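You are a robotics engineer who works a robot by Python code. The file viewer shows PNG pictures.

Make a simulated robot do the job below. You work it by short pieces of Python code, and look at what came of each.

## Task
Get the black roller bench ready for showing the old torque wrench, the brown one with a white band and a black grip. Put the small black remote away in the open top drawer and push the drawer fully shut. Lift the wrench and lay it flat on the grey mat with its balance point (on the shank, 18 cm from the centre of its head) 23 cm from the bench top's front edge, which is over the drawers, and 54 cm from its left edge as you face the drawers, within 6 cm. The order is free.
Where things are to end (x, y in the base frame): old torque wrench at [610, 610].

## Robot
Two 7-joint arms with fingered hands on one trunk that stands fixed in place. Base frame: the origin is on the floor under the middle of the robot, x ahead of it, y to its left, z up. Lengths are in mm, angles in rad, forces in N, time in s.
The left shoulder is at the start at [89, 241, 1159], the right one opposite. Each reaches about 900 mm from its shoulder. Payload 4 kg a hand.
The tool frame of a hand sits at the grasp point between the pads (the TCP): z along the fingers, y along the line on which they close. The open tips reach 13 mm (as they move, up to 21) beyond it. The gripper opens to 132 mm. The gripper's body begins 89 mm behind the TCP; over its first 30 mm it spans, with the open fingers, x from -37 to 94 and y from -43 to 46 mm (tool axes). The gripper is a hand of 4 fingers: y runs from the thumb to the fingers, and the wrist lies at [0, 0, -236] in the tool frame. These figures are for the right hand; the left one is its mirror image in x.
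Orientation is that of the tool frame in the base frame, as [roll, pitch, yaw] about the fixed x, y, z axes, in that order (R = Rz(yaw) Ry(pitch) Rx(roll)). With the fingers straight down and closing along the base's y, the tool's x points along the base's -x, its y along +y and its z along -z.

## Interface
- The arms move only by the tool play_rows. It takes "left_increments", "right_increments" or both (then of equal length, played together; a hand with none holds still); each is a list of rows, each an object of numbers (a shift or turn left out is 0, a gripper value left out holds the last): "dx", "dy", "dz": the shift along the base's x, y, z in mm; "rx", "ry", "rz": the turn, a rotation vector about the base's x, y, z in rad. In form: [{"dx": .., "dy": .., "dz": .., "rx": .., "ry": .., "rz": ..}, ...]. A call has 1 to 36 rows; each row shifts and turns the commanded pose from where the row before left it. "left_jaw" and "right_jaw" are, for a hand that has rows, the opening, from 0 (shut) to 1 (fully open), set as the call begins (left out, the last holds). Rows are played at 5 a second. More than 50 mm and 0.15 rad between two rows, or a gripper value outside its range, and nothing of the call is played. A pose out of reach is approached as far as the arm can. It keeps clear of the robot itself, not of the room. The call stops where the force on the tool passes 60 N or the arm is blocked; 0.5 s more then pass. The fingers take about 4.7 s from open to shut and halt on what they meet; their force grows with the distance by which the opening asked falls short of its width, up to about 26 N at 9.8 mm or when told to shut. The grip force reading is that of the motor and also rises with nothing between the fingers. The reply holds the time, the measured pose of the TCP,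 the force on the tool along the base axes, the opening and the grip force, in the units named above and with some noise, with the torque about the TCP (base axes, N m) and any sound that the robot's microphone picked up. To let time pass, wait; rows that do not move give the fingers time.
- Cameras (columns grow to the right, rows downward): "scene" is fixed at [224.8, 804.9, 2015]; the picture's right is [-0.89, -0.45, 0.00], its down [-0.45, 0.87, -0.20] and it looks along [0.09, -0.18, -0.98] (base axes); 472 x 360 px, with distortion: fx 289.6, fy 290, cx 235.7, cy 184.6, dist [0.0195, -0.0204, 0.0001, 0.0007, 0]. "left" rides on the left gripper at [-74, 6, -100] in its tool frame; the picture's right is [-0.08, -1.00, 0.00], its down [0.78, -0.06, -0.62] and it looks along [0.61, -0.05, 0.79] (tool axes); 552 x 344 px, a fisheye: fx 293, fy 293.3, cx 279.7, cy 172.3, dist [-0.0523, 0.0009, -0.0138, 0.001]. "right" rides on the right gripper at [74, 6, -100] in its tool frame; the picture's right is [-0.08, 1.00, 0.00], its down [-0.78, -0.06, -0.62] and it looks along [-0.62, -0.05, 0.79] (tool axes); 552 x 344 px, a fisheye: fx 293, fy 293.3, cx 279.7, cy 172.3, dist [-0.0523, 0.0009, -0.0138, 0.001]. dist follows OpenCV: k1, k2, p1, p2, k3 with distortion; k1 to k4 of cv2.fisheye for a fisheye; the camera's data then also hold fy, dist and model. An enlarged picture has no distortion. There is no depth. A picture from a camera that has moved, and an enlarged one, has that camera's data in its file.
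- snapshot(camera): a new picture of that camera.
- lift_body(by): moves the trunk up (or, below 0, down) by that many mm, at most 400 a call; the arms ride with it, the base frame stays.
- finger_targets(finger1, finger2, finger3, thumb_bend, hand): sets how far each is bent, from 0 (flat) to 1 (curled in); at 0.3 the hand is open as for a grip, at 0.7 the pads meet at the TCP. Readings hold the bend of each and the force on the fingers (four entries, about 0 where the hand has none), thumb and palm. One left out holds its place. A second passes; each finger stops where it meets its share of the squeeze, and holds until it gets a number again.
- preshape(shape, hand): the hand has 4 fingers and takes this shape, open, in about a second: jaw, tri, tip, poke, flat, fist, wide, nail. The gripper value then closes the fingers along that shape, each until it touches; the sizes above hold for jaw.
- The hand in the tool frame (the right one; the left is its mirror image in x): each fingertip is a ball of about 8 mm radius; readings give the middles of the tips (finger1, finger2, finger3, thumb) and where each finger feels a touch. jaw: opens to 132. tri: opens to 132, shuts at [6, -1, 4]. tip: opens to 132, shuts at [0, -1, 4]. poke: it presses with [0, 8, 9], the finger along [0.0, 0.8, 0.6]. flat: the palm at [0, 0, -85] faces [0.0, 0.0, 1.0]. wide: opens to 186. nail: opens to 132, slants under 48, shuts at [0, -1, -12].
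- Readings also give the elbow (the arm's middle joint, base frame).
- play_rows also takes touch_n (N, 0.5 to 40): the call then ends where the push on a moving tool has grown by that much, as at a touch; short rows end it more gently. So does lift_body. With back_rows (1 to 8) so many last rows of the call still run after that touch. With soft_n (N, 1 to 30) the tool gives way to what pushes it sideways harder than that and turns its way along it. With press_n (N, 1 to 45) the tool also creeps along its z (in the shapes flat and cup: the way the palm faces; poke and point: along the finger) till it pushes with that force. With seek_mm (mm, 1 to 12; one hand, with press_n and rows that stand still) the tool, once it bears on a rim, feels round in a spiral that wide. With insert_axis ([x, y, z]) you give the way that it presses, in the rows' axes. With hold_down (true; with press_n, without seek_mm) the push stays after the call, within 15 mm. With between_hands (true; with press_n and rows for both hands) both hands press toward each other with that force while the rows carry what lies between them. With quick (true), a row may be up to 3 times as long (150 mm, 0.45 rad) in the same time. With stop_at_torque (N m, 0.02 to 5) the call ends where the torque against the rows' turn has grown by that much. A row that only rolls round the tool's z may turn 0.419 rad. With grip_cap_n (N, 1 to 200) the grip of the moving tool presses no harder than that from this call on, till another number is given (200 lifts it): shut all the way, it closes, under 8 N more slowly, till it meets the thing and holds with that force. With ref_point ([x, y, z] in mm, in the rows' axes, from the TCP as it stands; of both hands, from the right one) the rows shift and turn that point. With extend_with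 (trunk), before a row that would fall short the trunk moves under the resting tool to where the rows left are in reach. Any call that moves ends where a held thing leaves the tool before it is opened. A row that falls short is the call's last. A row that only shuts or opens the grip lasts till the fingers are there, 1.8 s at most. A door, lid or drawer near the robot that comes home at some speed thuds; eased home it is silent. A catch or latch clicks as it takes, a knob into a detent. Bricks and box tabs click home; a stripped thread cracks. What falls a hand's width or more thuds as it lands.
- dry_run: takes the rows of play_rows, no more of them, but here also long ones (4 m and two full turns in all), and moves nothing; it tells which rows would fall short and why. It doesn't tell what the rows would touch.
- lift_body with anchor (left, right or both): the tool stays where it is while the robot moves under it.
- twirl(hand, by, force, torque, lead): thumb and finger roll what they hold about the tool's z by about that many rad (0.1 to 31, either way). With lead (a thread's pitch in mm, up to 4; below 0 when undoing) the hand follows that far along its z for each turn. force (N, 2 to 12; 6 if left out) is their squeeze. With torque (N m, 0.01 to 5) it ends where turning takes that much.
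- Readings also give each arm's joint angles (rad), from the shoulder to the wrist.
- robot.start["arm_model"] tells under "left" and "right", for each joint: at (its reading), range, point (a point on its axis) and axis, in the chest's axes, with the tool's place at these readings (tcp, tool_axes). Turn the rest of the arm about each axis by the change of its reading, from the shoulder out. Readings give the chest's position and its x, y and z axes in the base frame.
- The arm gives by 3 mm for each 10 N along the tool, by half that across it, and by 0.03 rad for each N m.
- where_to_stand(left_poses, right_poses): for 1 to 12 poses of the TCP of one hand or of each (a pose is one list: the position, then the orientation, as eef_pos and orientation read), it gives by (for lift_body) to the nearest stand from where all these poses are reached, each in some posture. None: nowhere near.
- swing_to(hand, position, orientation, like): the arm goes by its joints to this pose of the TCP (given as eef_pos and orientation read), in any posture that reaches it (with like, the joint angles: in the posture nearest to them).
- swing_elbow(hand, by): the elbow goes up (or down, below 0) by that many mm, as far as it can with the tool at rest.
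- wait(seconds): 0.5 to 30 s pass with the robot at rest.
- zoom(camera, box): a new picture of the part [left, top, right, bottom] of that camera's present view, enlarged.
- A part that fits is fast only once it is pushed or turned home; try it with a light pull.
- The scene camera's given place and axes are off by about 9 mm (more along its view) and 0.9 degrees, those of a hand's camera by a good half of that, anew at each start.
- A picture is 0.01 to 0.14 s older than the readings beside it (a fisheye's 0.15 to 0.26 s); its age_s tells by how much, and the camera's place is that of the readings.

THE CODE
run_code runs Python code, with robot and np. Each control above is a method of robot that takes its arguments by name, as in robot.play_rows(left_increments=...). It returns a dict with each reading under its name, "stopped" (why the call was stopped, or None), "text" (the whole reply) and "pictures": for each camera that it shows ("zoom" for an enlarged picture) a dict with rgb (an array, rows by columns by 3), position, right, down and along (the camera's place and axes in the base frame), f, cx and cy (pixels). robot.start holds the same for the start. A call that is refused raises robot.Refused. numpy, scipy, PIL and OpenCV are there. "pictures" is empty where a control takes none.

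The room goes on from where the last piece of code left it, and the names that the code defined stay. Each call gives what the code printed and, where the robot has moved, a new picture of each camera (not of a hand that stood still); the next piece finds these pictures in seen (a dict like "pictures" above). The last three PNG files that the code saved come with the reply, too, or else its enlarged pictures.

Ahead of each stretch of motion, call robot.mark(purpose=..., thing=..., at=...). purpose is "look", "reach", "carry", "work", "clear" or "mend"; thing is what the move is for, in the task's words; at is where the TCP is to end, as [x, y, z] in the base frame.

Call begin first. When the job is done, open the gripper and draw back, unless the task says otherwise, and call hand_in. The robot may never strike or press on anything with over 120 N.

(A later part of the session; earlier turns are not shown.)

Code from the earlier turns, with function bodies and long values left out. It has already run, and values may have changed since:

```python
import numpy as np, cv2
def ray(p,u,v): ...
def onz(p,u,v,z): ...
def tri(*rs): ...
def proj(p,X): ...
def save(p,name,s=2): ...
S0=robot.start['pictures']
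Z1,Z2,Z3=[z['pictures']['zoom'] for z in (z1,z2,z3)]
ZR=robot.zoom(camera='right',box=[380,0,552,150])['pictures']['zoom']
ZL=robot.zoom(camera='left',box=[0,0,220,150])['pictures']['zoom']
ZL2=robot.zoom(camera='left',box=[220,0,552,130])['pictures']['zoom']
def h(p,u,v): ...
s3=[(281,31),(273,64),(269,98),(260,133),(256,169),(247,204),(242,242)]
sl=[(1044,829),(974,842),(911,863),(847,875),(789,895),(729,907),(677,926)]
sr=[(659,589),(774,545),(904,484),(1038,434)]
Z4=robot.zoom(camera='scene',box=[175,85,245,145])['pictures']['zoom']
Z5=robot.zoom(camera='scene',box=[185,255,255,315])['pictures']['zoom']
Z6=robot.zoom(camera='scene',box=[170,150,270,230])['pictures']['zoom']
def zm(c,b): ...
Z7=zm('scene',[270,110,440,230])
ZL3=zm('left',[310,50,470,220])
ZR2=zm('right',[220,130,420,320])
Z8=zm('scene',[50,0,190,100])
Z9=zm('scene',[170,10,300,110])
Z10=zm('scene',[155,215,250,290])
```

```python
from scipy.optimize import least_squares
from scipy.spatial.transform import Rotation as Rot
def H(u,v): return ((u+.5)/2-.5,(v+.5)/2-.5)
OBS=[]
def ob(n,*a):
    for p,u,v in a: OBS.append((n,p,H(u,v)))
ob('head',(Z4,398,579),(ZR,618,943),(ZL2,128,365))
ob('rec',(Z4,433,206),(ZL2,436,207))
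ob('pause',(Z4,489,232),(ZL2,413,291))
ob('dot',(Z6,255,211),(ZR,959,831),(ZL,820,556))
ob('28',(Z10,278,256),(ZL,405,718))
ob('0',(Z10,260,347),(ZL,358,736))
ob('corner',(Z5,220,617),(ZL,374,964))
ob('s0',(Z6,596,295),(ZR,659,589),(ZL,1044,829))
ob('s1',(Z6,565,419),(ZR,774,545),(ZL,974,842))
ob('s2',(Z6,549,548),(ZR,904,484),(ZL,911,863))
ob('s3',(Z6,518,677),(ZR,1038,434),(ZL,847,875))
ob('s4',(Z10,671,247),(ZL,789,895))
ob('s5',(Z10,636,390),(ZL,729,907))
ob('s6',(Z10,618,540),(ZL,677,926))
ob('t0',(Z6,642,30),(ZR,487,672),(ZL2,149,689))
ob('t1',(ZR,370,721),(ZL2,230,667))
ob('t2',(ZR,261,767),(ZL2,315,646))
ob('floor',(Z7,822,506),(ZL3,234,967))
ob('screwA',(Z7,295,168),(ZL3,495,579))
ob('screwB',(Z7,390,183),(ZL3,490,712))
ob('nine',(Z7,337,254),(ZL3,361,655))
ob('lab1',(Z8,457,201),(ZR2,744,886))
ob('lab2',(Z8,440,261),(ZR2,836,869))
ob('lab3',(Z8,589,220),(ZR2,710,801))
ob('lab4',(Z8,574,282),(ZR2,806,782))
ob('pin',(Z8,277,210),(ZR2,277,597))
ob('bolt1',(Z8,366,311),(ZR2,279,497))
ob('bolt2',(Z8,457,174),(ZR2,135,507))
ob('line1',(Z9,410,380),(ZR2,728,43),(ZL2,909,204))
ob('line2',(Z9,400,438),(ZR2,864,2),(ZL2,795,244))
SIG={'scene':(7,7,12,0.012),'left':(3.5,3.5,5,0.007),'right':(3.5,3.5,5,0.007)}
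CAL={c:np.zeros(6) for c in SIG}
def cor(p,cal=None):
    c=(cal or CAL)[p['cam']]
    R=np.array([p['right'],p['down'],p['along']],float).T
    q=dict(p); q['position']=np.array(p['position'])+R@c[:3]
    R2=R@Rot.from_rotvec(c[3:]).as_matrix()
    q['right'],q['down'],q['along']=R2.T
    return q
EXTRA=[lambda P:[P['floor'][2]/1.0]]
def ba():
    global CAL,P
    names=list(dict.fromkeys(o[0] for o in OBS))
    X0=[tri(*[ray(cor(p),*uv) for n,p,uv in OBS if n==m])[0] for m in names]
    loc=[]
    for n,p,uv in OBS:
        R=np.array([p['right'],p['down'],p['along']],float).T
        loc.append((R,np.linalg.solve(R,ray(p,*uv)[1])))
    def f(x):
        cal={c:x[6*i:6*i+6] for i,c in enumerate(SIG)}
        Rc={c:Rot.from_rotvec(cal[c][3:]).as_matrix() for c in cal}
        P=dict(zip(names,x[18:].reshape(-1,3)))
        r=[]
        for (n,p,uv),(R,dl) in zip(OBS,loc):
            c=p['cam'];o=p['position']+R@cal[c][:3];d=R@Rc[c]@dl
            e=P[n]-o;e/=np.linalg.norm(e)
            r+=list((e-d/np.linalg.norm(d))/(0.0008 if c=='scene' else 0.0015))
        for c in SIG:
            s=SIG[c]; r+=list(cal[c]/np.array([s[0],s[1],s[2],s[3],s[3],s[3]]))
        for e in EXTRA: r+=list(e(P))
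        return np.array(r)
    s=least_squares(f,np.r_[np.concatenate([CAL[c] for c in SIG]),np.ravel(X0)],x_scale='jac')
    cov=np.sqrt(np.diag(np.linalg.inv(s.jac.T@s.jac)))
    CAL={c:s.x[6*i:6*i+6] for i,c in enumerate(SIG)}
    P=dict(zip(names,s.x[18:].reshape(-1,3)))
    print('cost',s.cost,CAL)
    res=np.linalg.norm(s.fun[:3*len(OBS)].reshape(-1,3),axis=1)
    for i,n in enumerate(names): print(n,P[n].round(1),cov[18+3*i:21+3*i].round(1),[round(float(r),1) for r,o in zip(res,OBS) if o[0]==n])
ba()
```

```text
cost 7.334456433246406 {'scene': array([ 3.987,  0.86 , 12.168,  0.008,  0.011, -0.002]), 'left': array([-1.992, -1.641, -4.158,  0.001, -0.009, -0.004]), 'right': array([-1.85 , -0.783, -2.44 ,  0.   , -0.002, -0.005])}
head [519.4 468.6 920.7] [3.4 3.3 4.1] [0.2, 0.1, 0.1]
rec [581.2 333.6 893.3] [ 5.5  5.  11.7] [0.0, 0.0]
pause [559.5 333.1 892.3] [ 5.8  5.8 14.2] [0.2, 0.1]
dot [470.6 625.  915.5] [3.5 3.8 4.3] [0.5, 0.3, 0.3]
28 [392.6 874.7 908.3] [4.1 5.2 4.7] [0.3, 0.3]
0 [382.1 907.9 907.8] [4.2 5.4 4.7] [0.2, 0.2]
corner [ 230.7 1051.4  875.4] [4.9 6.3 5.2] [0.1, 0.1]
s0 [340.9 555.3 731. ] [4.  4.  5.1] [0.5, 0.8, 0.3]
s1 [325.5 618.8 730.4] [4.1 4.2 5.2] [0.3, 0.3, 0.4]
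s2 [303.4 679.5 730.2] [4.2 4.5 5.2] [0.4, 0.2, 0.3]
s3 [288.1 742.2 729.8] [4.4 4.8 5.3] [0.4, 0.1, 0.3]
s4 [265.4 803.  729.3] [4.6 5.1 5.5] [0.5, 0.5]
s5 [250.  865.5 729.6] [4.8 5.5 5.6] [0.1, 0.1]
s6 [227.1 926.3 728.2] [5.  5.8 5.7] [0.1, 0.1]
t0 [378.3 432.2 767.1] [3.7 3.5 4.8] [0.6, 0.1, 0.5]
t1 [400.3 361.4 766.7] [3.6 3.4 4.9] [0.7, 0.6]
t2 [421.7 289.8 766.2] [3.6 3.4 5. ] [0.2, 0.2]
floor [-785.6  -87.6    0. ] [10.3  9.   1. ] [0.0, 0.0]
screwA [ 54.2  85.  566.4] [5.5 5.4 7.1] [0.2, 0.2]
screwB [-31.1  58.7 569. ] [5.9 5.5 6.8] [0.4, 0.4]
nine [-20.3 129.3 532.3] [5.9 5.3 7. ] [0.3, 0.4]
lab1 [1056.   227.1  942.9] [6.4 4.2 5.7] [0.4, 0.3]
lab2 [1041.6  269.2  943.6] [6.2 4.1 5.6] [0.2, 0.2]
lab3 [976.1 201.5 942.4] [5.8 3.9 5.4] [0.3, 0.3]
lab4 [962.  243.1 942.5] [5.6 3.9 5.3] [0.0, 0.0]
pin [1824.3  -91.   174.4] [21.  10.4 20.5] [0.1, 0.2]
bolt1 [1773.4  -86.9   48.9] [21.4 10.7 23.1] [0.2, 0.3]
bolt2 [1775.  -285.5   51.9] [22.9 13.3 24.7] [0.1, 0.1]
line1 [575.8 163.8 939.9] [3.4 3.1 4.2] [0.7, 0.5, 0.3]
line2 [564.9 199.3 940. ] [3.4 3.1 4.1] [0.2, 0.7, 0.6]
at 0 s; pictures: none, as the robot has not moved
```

```python
def oz(p,u,v,z): return onz(cor(p),*H(u,v),z)
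def hr(p,u,v): return ray(cor(p),*H(u,v))
def plane(p,a,b):
    o,d1=hr(p,*a);_,d2=hr(p,*b);n=np.cross(d1,d2);return o,n/np.linalg.norm(n)
def onpl(p,uv,pl):
    o,d=hr(p,*uv);return o+d*((pl[0]-o)@pl[1])/(d@pl[1])
zt=876
C0=oz(Z5,222,617,zt);C1=oz(Z6,554,0,zt);C2=oz(Z4,832,90,zt)
U=(C2-C0);U/=np.linalg.norm(U);N=np.array([-U[1],U[0],0])
print(C0,C1,C2,U,N,np.degrees(np.arctan2(N[1],N[0])))
def B(X): X=np.array(X,float);return np.array([(X-C0)@U,(X-C0)@N,X[2]]).round(1)
def W(a,b,z): X=C0+a*U+b*N;X[2]=z;return X
print('target',W(540,230,zt),B([610,610,zt]))
for n in P: print(n,B(P[n]))
print('remote top',[oz(Z4,*c,892) for c in [(417,155),(556,217),(520,295),(376,228)]])
print('remote top L',[oz(ZL2,*c,892) for c in [(412,150),(482,156),(424,350),(366,340)]])
print('remote bottom',[oz(Z4,*c,877) for c in [(513,308),(376,243)]])
print('shank',[B(oz(Z6,*c,912)) for c in [(181,443),(240,452),(250,452),(266,0),(326,0),(338,0)]])
print('shank L',[B(oz(ZL,*c,914)) for c in [(622,594),(664,664),(1052,415),(1073,515)]])
print('end',B(oz(Z10,212,614,895)),B(oz(Z10,180,570,893)),B(oz(Z10,260,580,893)),'headtip',B(oz(Z4,402,512,915)))
# bench edge by planes
pl=plane(Z6,(554,0),(422,712)); print('edge',B(onpl(ZR,(640,722),pl)),B(onpl(ZL,(800,843),pl)))
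# drawer front
for nm,a,b,r,l in [('inner',(820,0),(698,712),(700,424),(400,122)),('outer',(847,0),(728,712),(700,400),(400,147)),('handle',(897,0),(783,712),(700,330),(400,215))]:
    pl=plane(Z6,a,b); print(nm,B(onpl(ZR,r,pl)),B(onpl(ZL3,l,pl)))
print('dr corner',tri(hr(Z5,643,518),hr(ZL,629,1046)),tri(hr(Z5,753,518),hr(ZL,660,1075)))
print(B(tri(hr(Z5,643,518),hr(ZL,629,1046))[0]),B(tri(hr(Z5,753,518),hr(ZL,660,1075))[0]))
ZL4=zm('left',[35,60,125,150]);ZL5=zm('left',[380,0,500,80]);ZR3=zm('right',[370,0,470,70])
def br(p,g=0.5): return (255*(p['rgb']/255.)**g).astype(np.uint8)
save(br(ZL4),'a.png');save(br(ZL5),'b.png');save(br(Z5),'c.png')
```

```text
[ 230.173 1051.001  876.   ] [406.489 469.819 876.   ] [481.938 221.628 876.   ] [ 0.29  -0.957  0.   ] [0.957 0.29  0.   ] 16.886216355651612
target [607.111 601.092 876.   ] [532.3 235.4 876. ]
head [641.3 107.6 920.7]
rec [788.4 127.6 893.3]
pause [782.6 106.6 892.3]
dot [477.4 106.4 915.5]
28 [215.9 104.2 908.3]
0 [181.1 103.8 907.8]
corner [ -0.2   0.6 875.4]
s0 [506.5 -38.  731. ]
s1 [441.2 -34.4 730.4]
s2 [376.7 -37.9 730.2]
s3 [312.3 -34.3 729.8]
s4 [247.5 -38.3 729.3]
s5 [183.2 -34.9 729.6]
s6 [118.5 -39.2 728.2]
t0 [635.2 -38.  767.1]
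t1 [709.3 -37.5 766.7]
t2 [784.1 -37.8 766.2]
floor [  794.4 -1302.7     0. ]
screwA [ 873.2 -449.   566.4]
screwB [ 873.6 -538.3  569. ]
nine [ 809.2 -507.4  532.3]
lab1 [1028.3  550.9  942.9]
lab2 [983.8 549.4 943.6]
lab3 [1029.5  467.   942.4]
lab4 [985.6 465.6 942.5]
pin [1555.8 1193.7  174.4]
bolt1 [1537.1 1146.1   48.9]
bolt2 [1727.6 1090.    51.9]
line1 [949.4  73.  939.9]
line2 [912.2  72.9 940. ]
remote top [array([595.737, 318.621, 892.   ]), array([541.73 , 317.142, 892.   ]), array([539.15 , 348.784, 892.   ]), array([595.306, 349.504, 892.   ])]
remote top L [array([594.194, 350.491, 892.   ]), array([595.062, 319.271, 892.   ]), array([543.077, 319.207, 892.   ]), array([543.911, 349.791, 892.   ])]
remote bottom [array([543.311, 348.143, 877.   ]), array([597.63 , 348.434, 877.   ])]
shank [array([373.1, 117.7, 912. ]), array([373.8,  92.3, 912. ]), array([374.5,  88.1, 912. ]), array([572.7, 122.1, 912. ]), array([577.5,  96.1, 912. ]), array([578.4,  91. , 912. ])]
shank L [array([375.6, 116.4, 914. ]), array([376.4,  90.4, 914. ]), array([596.3, 121.3, 914. ]), array([596.7,  92.8, 914. ])]
end [ 80.1 102.9 895. ] [ 93.5 118.8 893. ] [ 95.2  87.9 893. ] headtip [666.8 111.9 915. ]
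edge [612.4   1.  860.3] [346.1   1.4 831.5]
inner [ 606.7 -120.7  838.2] [ 745.5 -121.4  825.3]
outer [ 652.8 -131.1  886.6] [ 751.6 -134.9  804.1]
handle [ 670.9 -152.5  898.7] [ 755.  -159.2  793.2]
dr corner (array([121.389, 980.25 , 789.682]), [np.float64(0.3560827856603071), np.float64(0.3560827856602295)]) (array([ 89.105, 963.607, 791.016]), [np.float64(0.4248452952668092), np.float64(0.4248452952668387)])
[  36.1 -124.6  789.7] [  42.6 -160.4  791. ]
at 0 s; pictures: a.png, b.png, c.png
```

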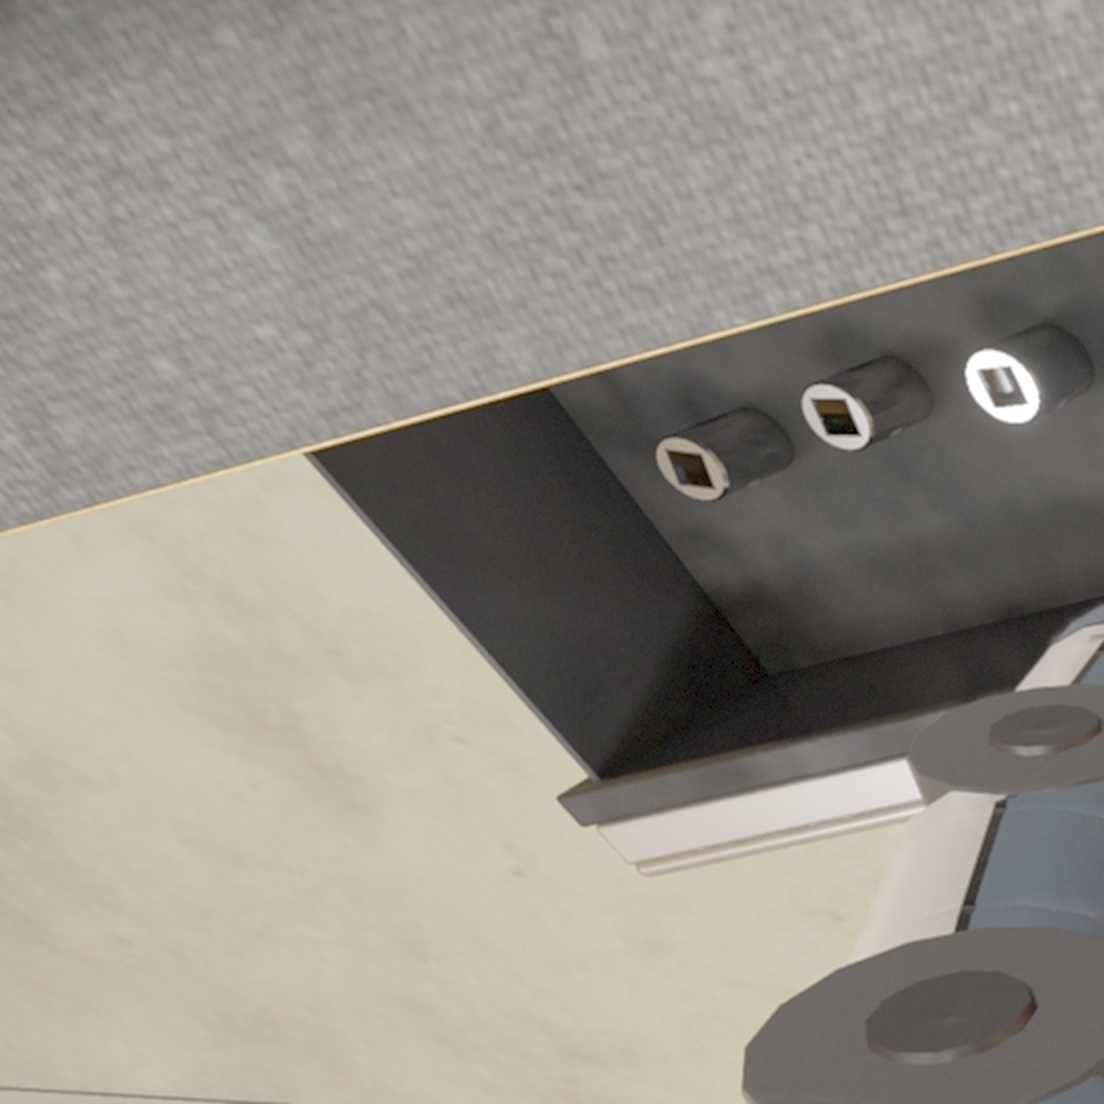

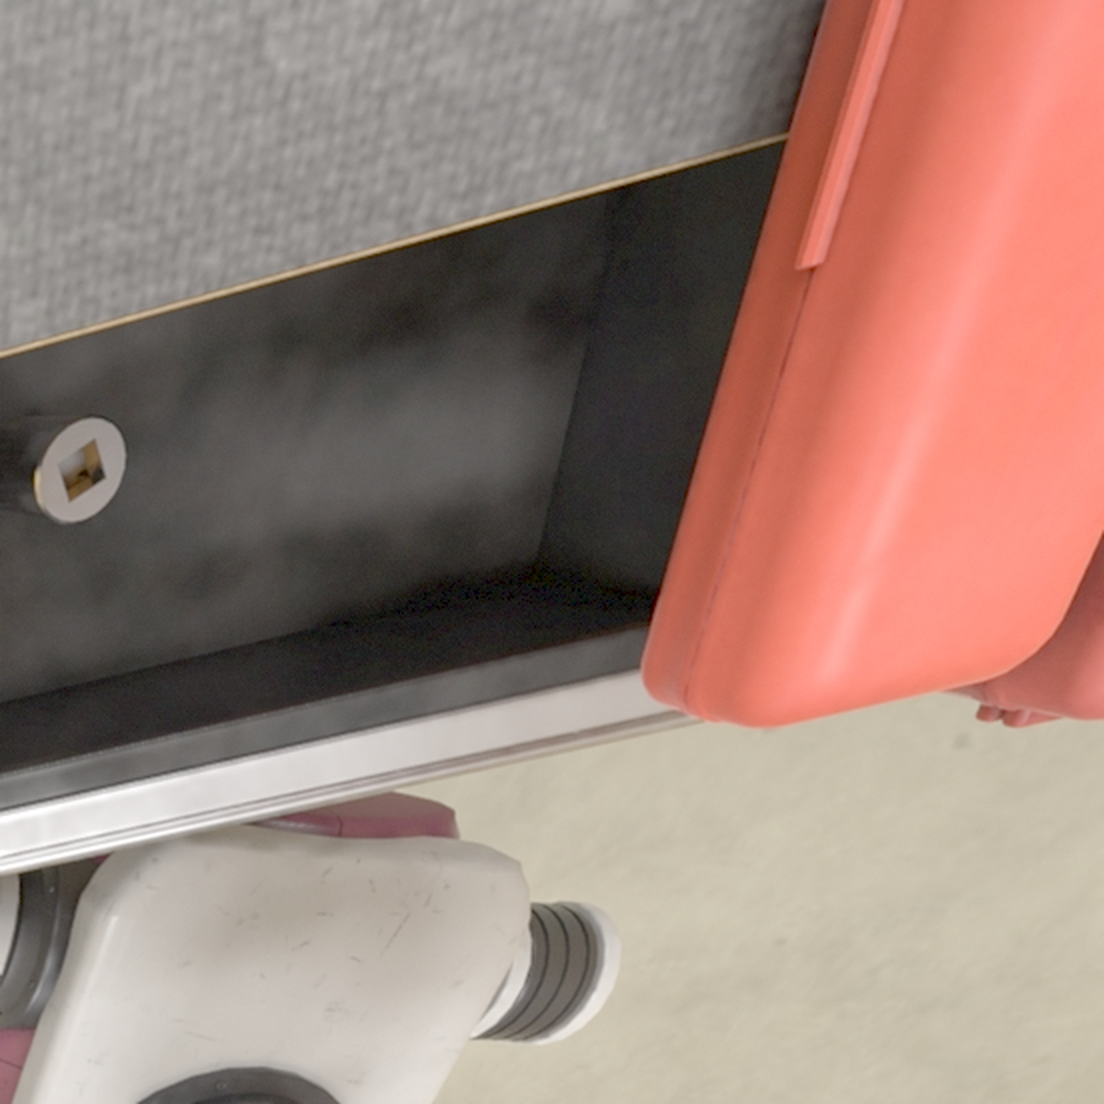

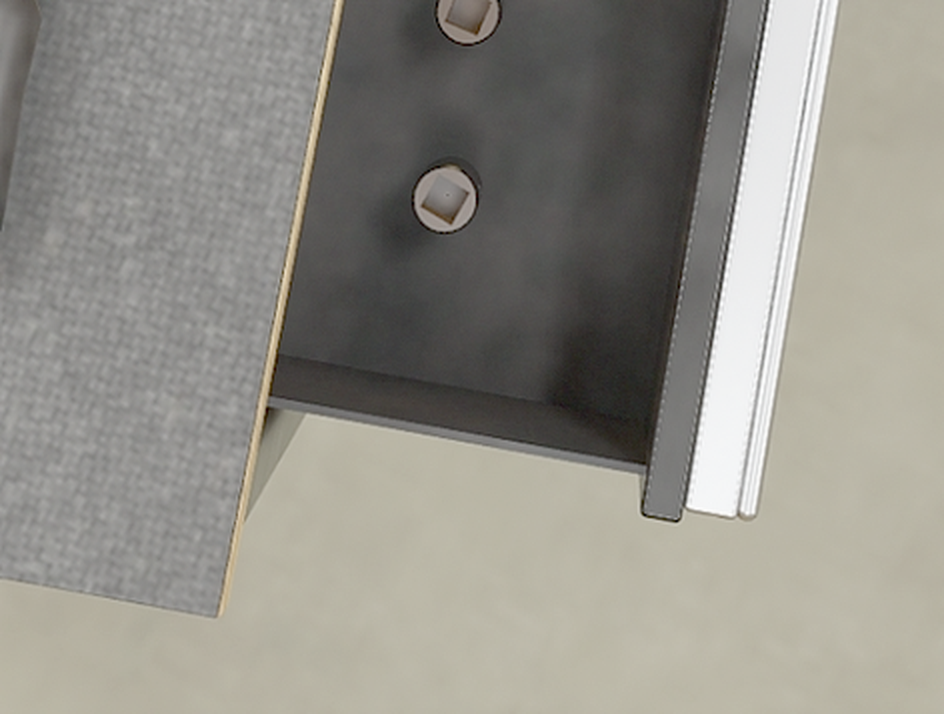

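```python
for nm,a,b in [('front inner corner',(641,517),(557,798)),('front outer corner',(681,522),(583,825)),('rail base',(686,511),(597,827)),('rail end',(737,518),(630,863)),('lip',(752,519),(647,874)),('side top',(648,472),(596,778)),('floor corner',(655,422),(768,676))]:
    x,e=tri(hr(Z5,*a),hr(ZL4,*b));print(nm,B(x),np.round(e,1))
pl=plane(Z5,(280,355),(640,418));print('floor line',B(onpl(ZL4,(550,390),pl)),B(onpl(ZL4,(768,676),pl)))
for z in (680,690,700):
    print(z,B(oz(ZL4,768,676,z)),B(oz(ZL4,1080,603,z)),B(oz(ZL4,756,438,z)),B(oz(ZL5,538,565,z)),B(oz(ZL5,0,705,z)))
print('case',B(oz(ZL5,790,130,895)),B(oz(ZL5,645,670,895)),B(oz(ZL5,760,724,930)),B(oz(ZR,140,715,935)),B(oz(ZR,180,900,930)))
for z in (790,):
    print('front top',B(oz(ZL5,0,775,z)),B(oz(ZL5,640,622,z)),B(oz(ZL5,0,806,z)),B(oz(ZL5,0,872,z)),B(oz(ZL5,690,717,z)))
    print([B(oz(Z6,*c,z)) for c in [(820,0),(698,712),(847,0),(728,712),(897,0),(783,712)]], B(oz(Z9,785,510,z)))
print('back edge',B(oz(Z8,560,470,876)),B(onz(cor(Z1),95,305,876)))
ZR4=zm('right',[390,70,520,344]);ZL6=zm('left',[60,70,220,344]);Z11=zm('scene',[210,80,280,160])
save(br(ZR4,.8),'a.png');save(br(ZR3),'b.png');save(br(Z11,.7),'c.png')
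```

```text
front inner corner [  36.7 -124.2  791.9] [0.7 0.7]
front outer corner [  37.3 -136.7  791.8] [0.1 0.1]
rail base [  41.  -138.3  791.1] [0.4 0.4]
rail end [  41.7 -154.7  791.4] [0.1 0.1]
lip [  42.1 -160.3  789.6] [0.5 0.5]
side top [  49.6 -123.3  784.7] [0.3 0.3]
floor corner [  52.  -125.   690.2] [1.5 1.5]
floor line [ 51.5  -7.3 689.6] [  53.  -123.2  691.6]
680 [  41.9 -125.9  680. ] [ 193.9 -126.1  680. ] [107.7 -39.9 680. ] [ 999.9 -120.7  680. ] [ 782.9 -125.7  680. ]
690 [  51.5 -123.6  690. ] [ 200.9 -123.8  690. ] [116.2 -39.1 690. ] [ 993.5 -118.5  690. ] [ 780.1 -123.4  690. ]
700 [  61.1 -121.3  700. ] [ 207.9 -121.5  700. ] [124.7 -38.2 700. ] [ 987.1 -116.3  700. ] [ 777.3 -121.1  700. ]
case [894.6   2.8 895. ] [ 897.9 -106.3  895. ] [ 905.2 -115.4  930. ] [ 907.5 -115.9  935. ] [898.4 -21.7 930. ]
front top [ 752.5 -124.4  790. ] [ 968.4 -122.   790. ] [ 752.5 -135.5  790. ] [ 752.7 -160.1  790. ] [ 995.6 -158.2  790. ]
[array([ 659.1, -122.5,  790. ]), array([ 307.6, -121.9,  790. ]), array([ 661.5, -135.5,  790. ]), array([ 310. , -135.6,  790. ]), array([ 665.9, -159.7,  790. ]), array([ 314.5, -160.7,  790. ])] [1002.1 -158.7  790. ]
back edge [897.5 474.9 876. ] [ -0.1 468.  876. ]
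at 0 s; pictures: a.png, b.png, c.png
```

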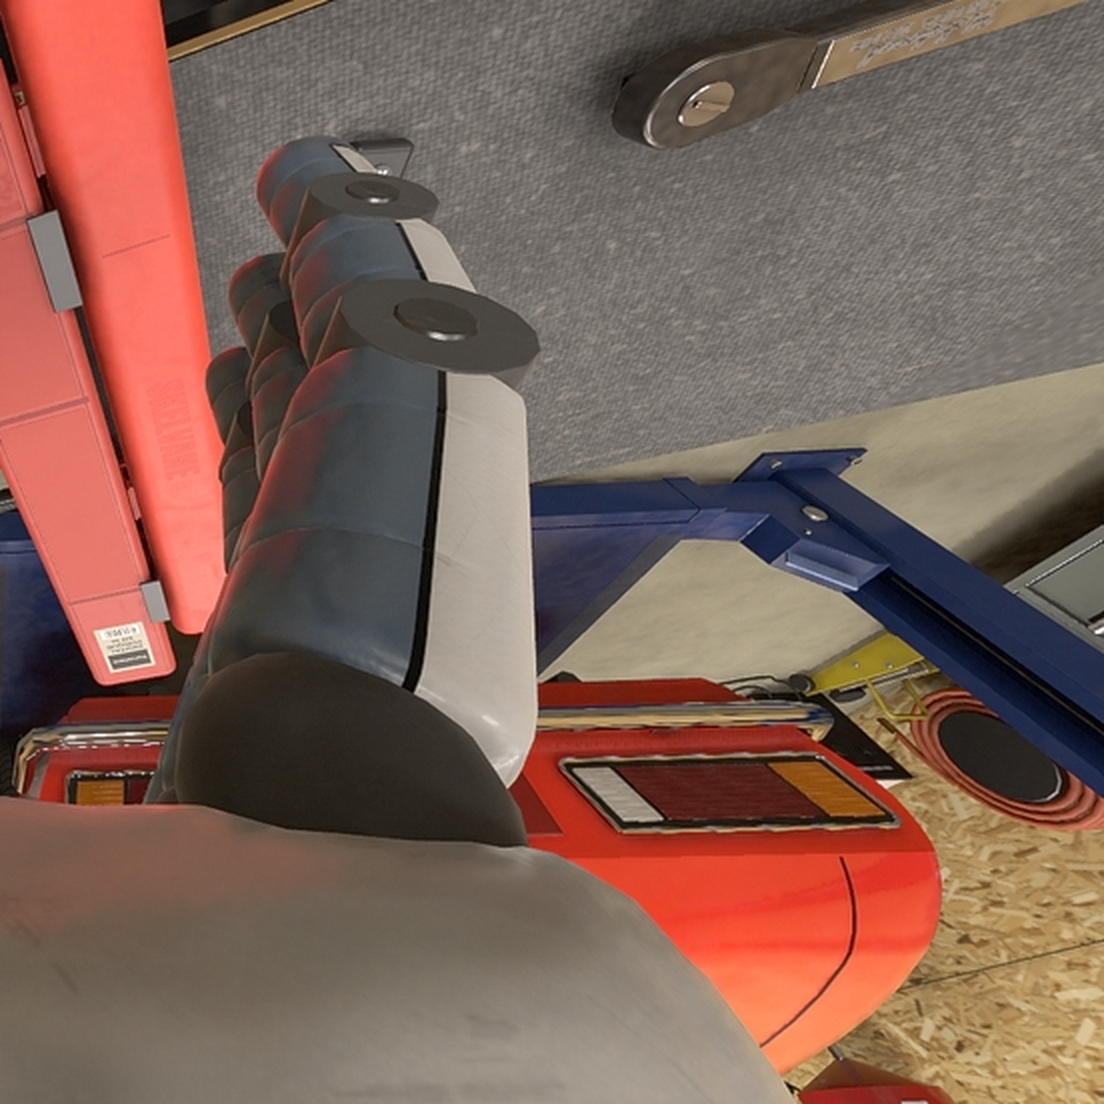

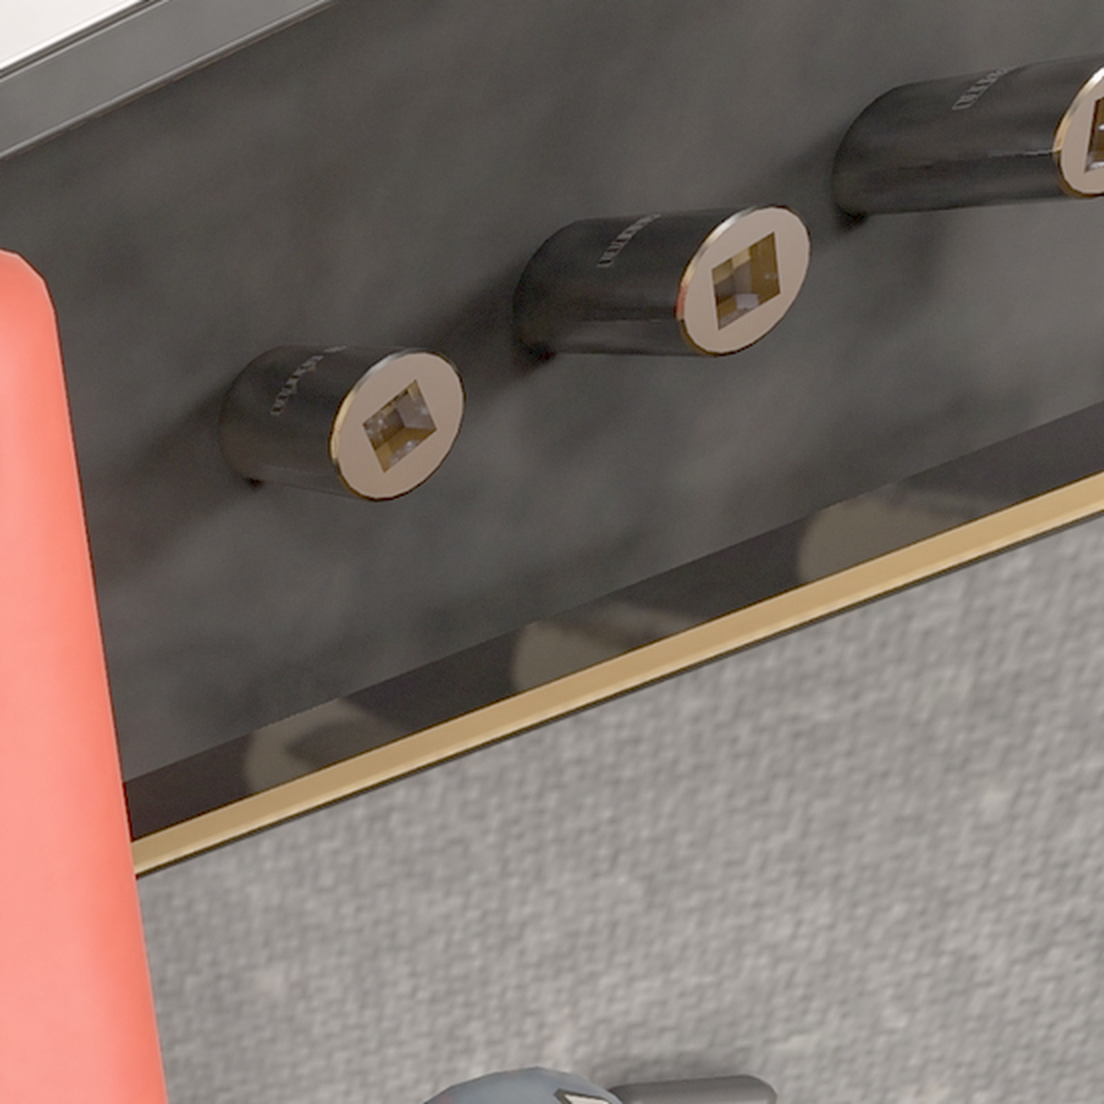

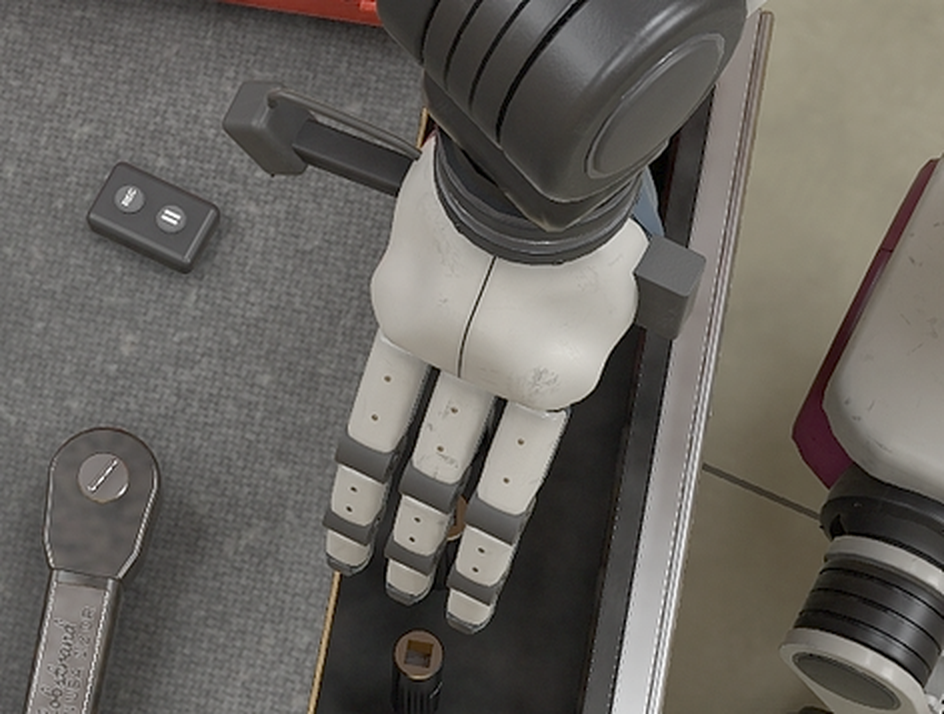

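```python
from scipy.spatial.transform import Slerp
last=robot.start
def pose(r=None,hd='left'):
    r=r or last
    return np.array(r[hd+'_eef_pos'],float),Rot.from_euler('xyz',r[hd+'_orientation'])
RD=Rot.from_matrix(np.diag([-1.,1,-1]))
def down(yaw): return Rot.from_euler('z',yaw)*RD
YAW=np.arctan2(N[1],N[0])
def row(d,w=(0,0,0)): return dict(zip(['dx','dy','dz','rx','ry','rz'],[float(v) for v in list(d)+list(w)]))
def longrows(ps,start=None):
    p,R=start or pose();out=[]
    for q,Q in ps:
        out.append(row(np.array(q)-p,(Q*R.inv()).as_rotvec()));p,R=np.array(q,float),Q
    return out
def path(ps,step=35,rstep=0.12,start=None,blend=2):
    p,R=start or pose()
    pts=[p]+[np.array(q,float) for q,_ in ps];Rs=[R]+[Q for _,Q in ps]
    T=np.r_[0,np.cumsum([max(np.linalg.norm(pts[i+1]-pts[i])/step,(Rs[i+1]*Rs[i].inv()).magnitude()/rstep,1e-3) for i in range(len(ps))])]
    n=int(np.ceil(T[-1]));t=np.linspace(0,T[-1],n+1)
    X=np.array([np.interp(t,T,np.array(pts)[:,k]) for k in range(3)]).T
    k=np.ones(blend+1)/(blend+1)
    sm=lambda v:np.convolve(np.r_[[v[0]]*blend,v,[v[-1]]*blend],k,'valid')
    X=np.array([sm(X[:,j]) for j in range(3)]).T;t=np.clip(sm(t),0,T[-1])
    Q=Slerp(T,Rot.concatenate(Rs))(t)
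    return [row(X[i+1]-X[i],(Q[i+1]*Q[i].inv()).as_rotvec()) for i in range(len(t)-1)]
def show(r):
    print('stopped',r['stopped'],'t',r['clock'],'B',B(r['left_eef_pos']))
    for k in r:
        if k.startswith('left_') or k in('chest position','right_eef_pos') or 'sound' in k: print(' ',k,r[k])
def go(rows,**kw):
    global last
    last=robot.play_rows(left_increments=rows,**kw)
    print('B',B(last['left_eef_pos']),'stopped:',last['stopped'])
    print('\n'.join(l for l in last['text'].split('\n') if not l.startswith('right_') or 'eef' in l))
    return last
RB=down(YAW+np.pi/2);RB2=down(YAW-np.pi/2)
for RR in (RB,RB2):
    r=robot.dry_run(left_increments=longrows([((569,334,960),RD),((569,334,895),RD),((569,334,990),RD),(W(570,-62,990),RR),(W(570,-62,708),RR),(W(570,-62,990),RR),(W(461,106,990),RR),(W(461,106,910),RR),(W(535,233,950),RR),(W(535,233,910),RR)]))
    print(r['text'])
```

```text
every row is in reach
left fingertips at the last pose, as now bent (base frame): [[531.0, 608.0, 905.0], [537.0, 586.0, 905.0], [544.0, 564.0, 905.0], [681.0, 630.0, 906.0]]
every row is in reach
left fingertips at the last pose, as now bent (base frame): [[686.0, 607.0, 905.0], [679.0, 629.0, 905.0], [672.0, 651.0, 905.0], [535.0, 586.0, 906.0]]
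at 0 s; pictures: scene
```

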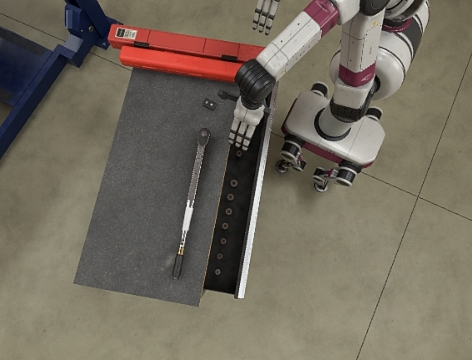

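```python
def tilt(R,deg): return Rot.from_rotvec(U*np.radians(deg))*R
print(tilt(RB,50).as_matrix())
for nm,RR in (('RB',RB),('RB2',RB2)):
  for a in (560,450):
   for tl in (45,60):
    r=robot.dry_run(left_increments=longrows([((569,334,895),RD),(W(570,-62,990),RR),(W(570,-62,708),RR),(W(570,-62,850),RR),(W(a,-200,850),tilt(RR,tl)),(W(a,-200,780),tilt(RR,tl)),(W(a,-100,780),tilt(RR,tl)),(W(a,-10,780),tilt(RR,tl))]))
    print(nm,a,tl,r['text'].split('left fingertips')[0])
```

```text
[[ 0.29  -0.615  0.733]
 [-0.957 -0.187  0.223]
 [-0.    -0.766 -0.643]]
RB 560 45 left hand would fall short: row 5, 6, 7 (row 5: joint 4 at its end (1 is at the shoulder); short by 85.0 mm and 0.471 rad; another posture of the arm reaches the last pose; with extend_with the robot looks for a place from which the rows are in reach)

RB 560 60 left hand would fall short: row 5, 6, 7 (row 5: joint 4 at its end (1 is at the shoulder); short by 93.0 mm and 0.698 rad; another posture of the arm reaches the last pose; with extend_with the robot looks for a place from which the rows are in reach)

RB 450 45 every row is in reach

RB 450 60 every row is in reach

RB2 560 45 left hand would fall short: row 5, 6, 7 (row 5: joint 1, 4 at its end (1 is at the shoulder); short by 84.0 mm and 0.471 rad; another posture of the arm reaches the last pose; with extend_with the robot looks for a place from which the rows are in reach)

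RB2 560 60 left hand would fall short: row 5, 6, 7 (row 5: joint 1, 4 at its end (1 is at the shoulder); short by 93.0 mm and 0.698 rad; another posture of the arm reaches the last pose; with extend_with the robot looks for a place from which the rows are in reach)

RB2 450 45 left hand would fall short: row 5 (row 5: joint 1 at its end (1 is at the shoulder); short by 139.0 mm and 0.593 rad; another posture of the arm reaches the last pose; with extend_with the robot looks for a place from which the rows are in reach)

RB2 450 60 left hand would fall short: row 5 (row 5: joint 1 at its end (1 is at the shoulder); short by 146.0 mm and 0.838 rad; another posture of the arm reaches the last pose; with extend_with the robot looks for a place from which the rows are in reach)
at 0 s; pictures: scene
```

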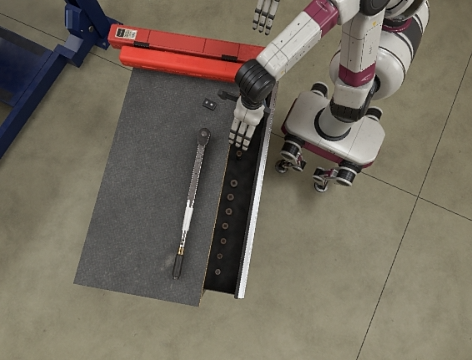

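```python
robot.mark(purpose='reach',thing='small black remote',at=[569,334,896])
rows=path([((560,338,1000),RD),((569,334,945),RD)],step=28)
print(len(rows))
r=go(rows,left_jaw=56/132)
A1=zm('left',[170,60,390,260]);A2=zm('scene',[150,50,260,140]);A3=zm('right',[400,20,552,260])
save(A1,'a.png');save(A2,'b.png');save(A3,'c.png')
```

```text
15
B [782.2 114.6 944.9] stopped: None
clock: 3.5
left_eef_pos: [567.0, 335.8, 944.9]
left_orientation: [-3.141, -0.002, -3.141]
left_contact_force: [-0.1, 0.2, -0.3]
left_moment: [0.0, -0.03, 0.05]
left_width: 56.0
left_grasp_force: 0.0
left_shape: jaw
left_bend: [0.53, 0.53, 0.53, 0.53]
left_finger forces: [0.1, 0.1, 0.1, 0.1, 0.0, 0.0]
left_fingertips: [[-24.0, 35.9, 5.3], [-0.1, 36.4, 5.3], [23.1, 35.6, 4.7], [0.2, -37.2, 4.1]]
left_joint angles: [2.471, -0.192, -0.483, 1.672, 0.646, -0.86, 0.895]
left_elbow: [359.9, 189.3, 1372.6]
right_eef_pos: [455.5, 55.7, 1165.9]
left joints allow a turn about the tool's z of: [5.061, -0.698]
trunk travel left (down, up): [-173.0, 178.0]
chest position: [71.3, -0.5, 1161.1]
chest axes: [[0.9883, 0.0, -0.1527], [0.0, 1.0, 0.0001], [0.1527, -0.0001, 0.9883]]
at 3 s; pictures: scene, left, a.png, b.png, c.png
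```

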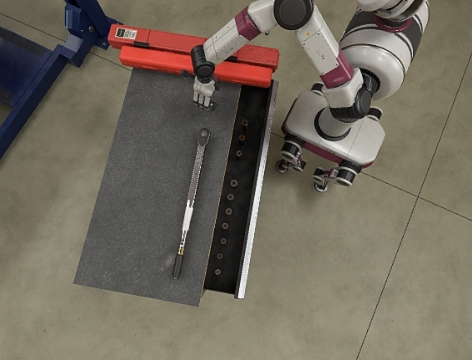

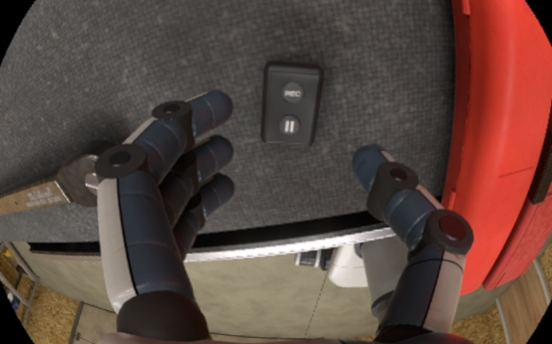

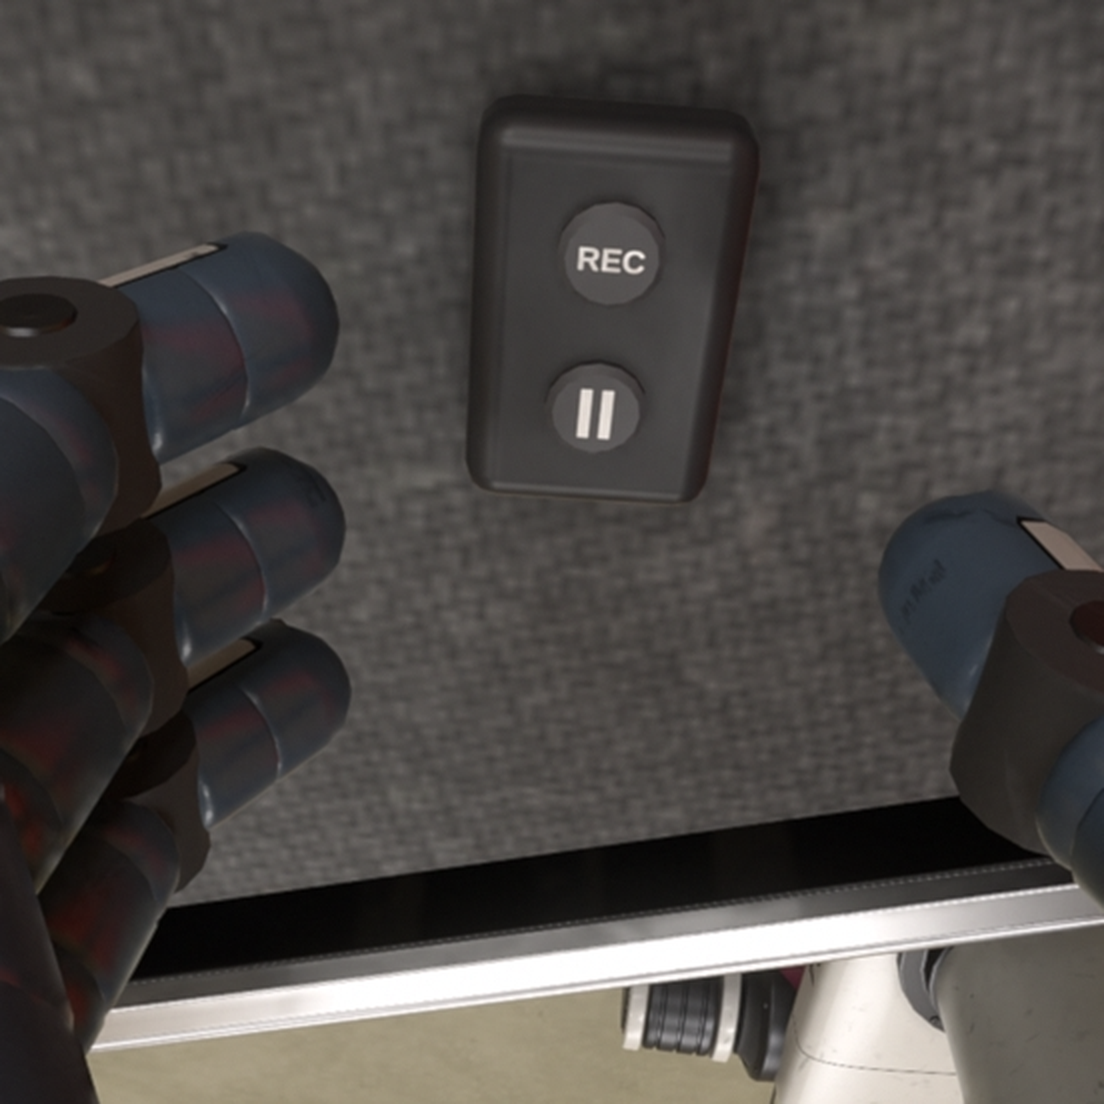

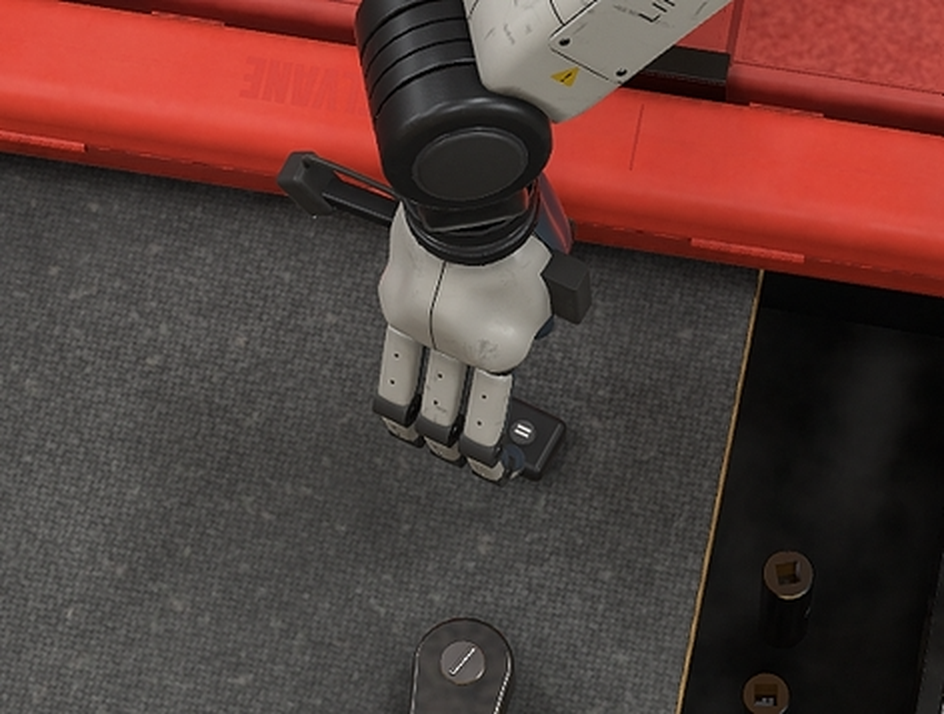

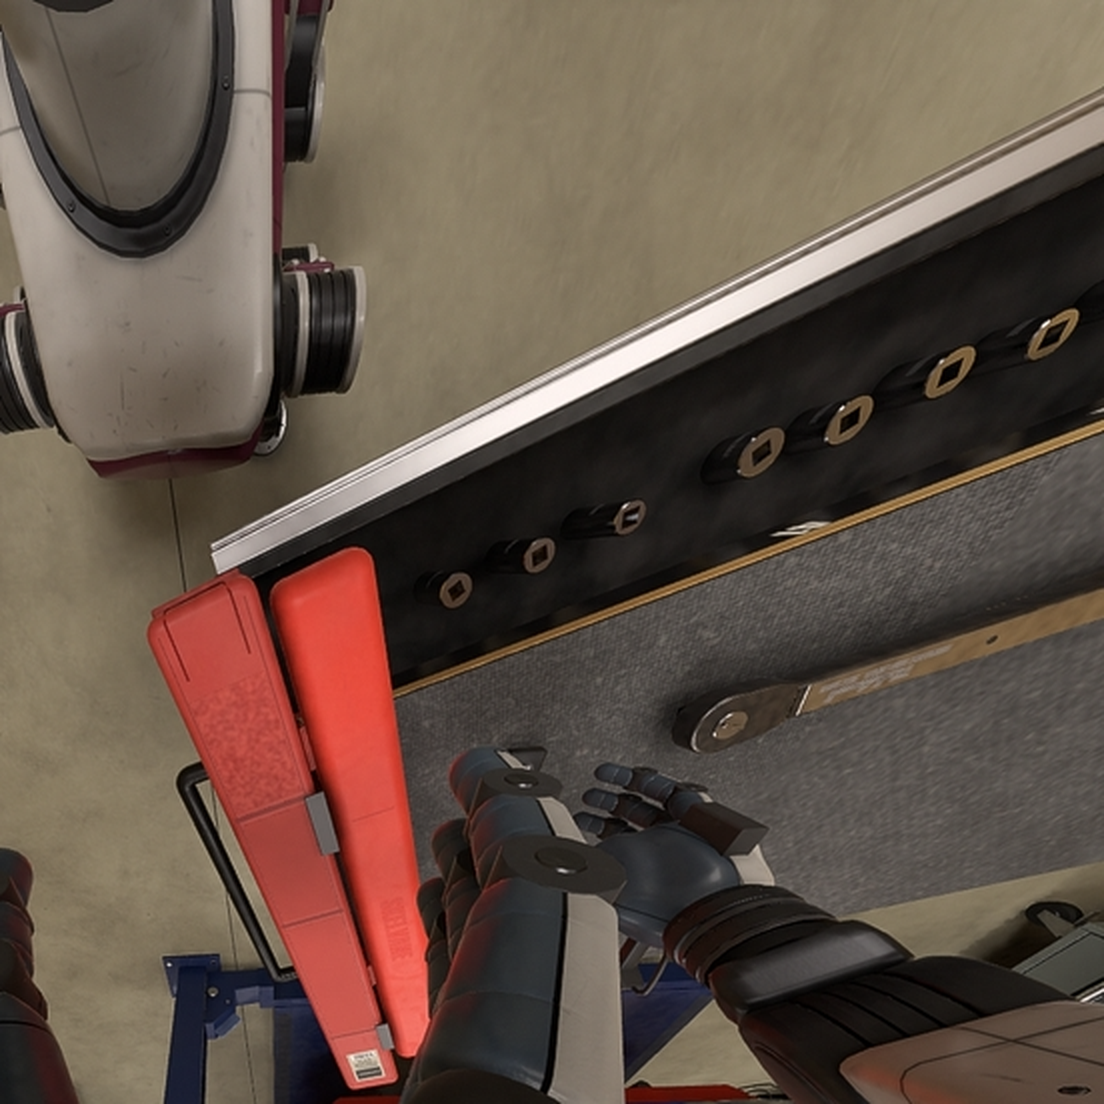

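```python
ob('rec',(A1,611,261));ob('pause',(A1,595,414))
ba()
print([oz(A1,*c,P['rec'][2]-4).round(1) for c in [(476,150),(758,165),(706,490),(467,480)]])
print([oz(A1,*c,P['rec'][2]-14).round(1) for c in [(500,95),(730,107)]])
A4=zm('left',[80,80,250,344]);A5=zm('left',[340,130,490,344]);A6=zm('left',[0,190,440,300])
save(br(A4,.7),'a.png');save(br(A5,.7),'b.png')
L1=dict(seen['left']);L1['cam']='left';save(br(L1,.7),'c.png')
```

```text
cost 8.478711156219656 {'scene': array([ 1.043,  2.138, 13.82 ,  0.011,  0.014,  0.002]), 'left': array([-1.897, -1.947, -4.092,  0.001, -0.008,  0.002]), 'right': array([-2.423, -1.172, -3.699, -0.   , -0.006, -0.004])}
head [519.7 466.4 920.8] [3.3 2.9 4. ] [0.0, 0.0, 0.0]
rec [581.4 330.5 892.8] [3.1 2.8 3.5] [0.1, 0.4, 0.2]
pause [559.5 330.4 892.1] [3.2 2.8 3.3] [0.2, 0.2, 0.0]
dot [471.6 622.8 915.2] [3.4 3.4 4.2] [0.6, 0.4, 0.3]
28 [394.8 872.5 906.7] [3.8 4.7 4.5] [0.3, 0.3]
0 [384.5 905.7 906. ] [3.9 4.9 4.5] [0.2, 0.2]
corner [ 233.7 1049.8  872.8] [4.5 5.9 4.8] [0.0, 0.0]
s0 [341.8 553.  730.9] [3.9 3.6 4.9] [0.5, 0.8, 0.2]
s1 [326.7 616.5 730.1] [4.  3.8 5. ] [0.3, 0.2, 0.4]
s2 [304.8 677.2 729.7] [4.1 4.1 5. ] [0.4, 0.1, 0.3]
s3 [289.8 739.9 729. ] [4.2 4.4 5.1] [0.4, 0.2, 0.4]
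s4 [267.5 800.8 728. ] [4.4 4.7 5.3] [0.6, 0.5]
s5 [252.3 863.4 727.9] [4.5 5.  5.3] [0.1, 0.1]
s6 [229.6 924.2 726.2] [4.6 5.4 5.4] [0.0, 0.0]
t0 [378.7 430.  767.4] [3.7 3.2 4.6] [0.6, 0.1, 0.5]
t1 [400.4 359.1 767.3] [3.6 3.1 4.8] [0.6, 0.5]
t2 [421.5 287.5 767.1] [3.6 3.  4.8] [0.3, 0.3]
floor [-788.2  -88.6    0. ] [10.2  8.9  1. ] [0.1, 0.1]
screwA [ 53.4  83.7 568.2] [5.4 5.3 6.9] [0.3, 0.3]
screwB [-31.9  57.8 570.9] [5.8 5.4 6.7] [0.5, 0.5]
nine [-20.9 128.  533.8] [5.8 5.2 6.9] [0.4, 0.4]
lab1 [1054.6  223.2  944.2] [5.9 3.2 5.4] [0.3, 0.3]
lab2 [1040.4  265.3  944.8] [5.8 3.1 5.4] [0.2, 0.2]
lab3 [974.7 197.9 943.7] [5.3 3.1 5.1] [0.4, 0.3]
lab4 [960.8 239.5 943.7] [5.2 3.  5.1] [0.0, 0.0]
pin [1817.8  -98.6  180.7] [19.3  9.  19.1] [0.1, 0.2]
bolt1 [1766.8  -94.7   55.8] [19.7  9.3 21.5] [0.2, 0.3]
bolt2 [1767.3 -292.4   59.9] [21.  12.3 22.9] [0.1, 0.1]
line1 [574.9 161.6 941.2] [3.3 2.8 4. ] [0.8, 0.5, 0.4]
line2 [564.1 197.1 941. ] [3.3 2.7 4. ] [0.2, 0.7, 0.7]
[array([592.3, 347.8, 888.8]), array([593.1, 313.7, 888.8]), array([546.7, 313.1, 888.8]), array([545.8, 347.2, 888.8])]
[array([596. , 345.4, 878.8]), array([596.7, 316.6, 878.8])]
at 3 s; pictures: a.png, b.png, c.png
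```

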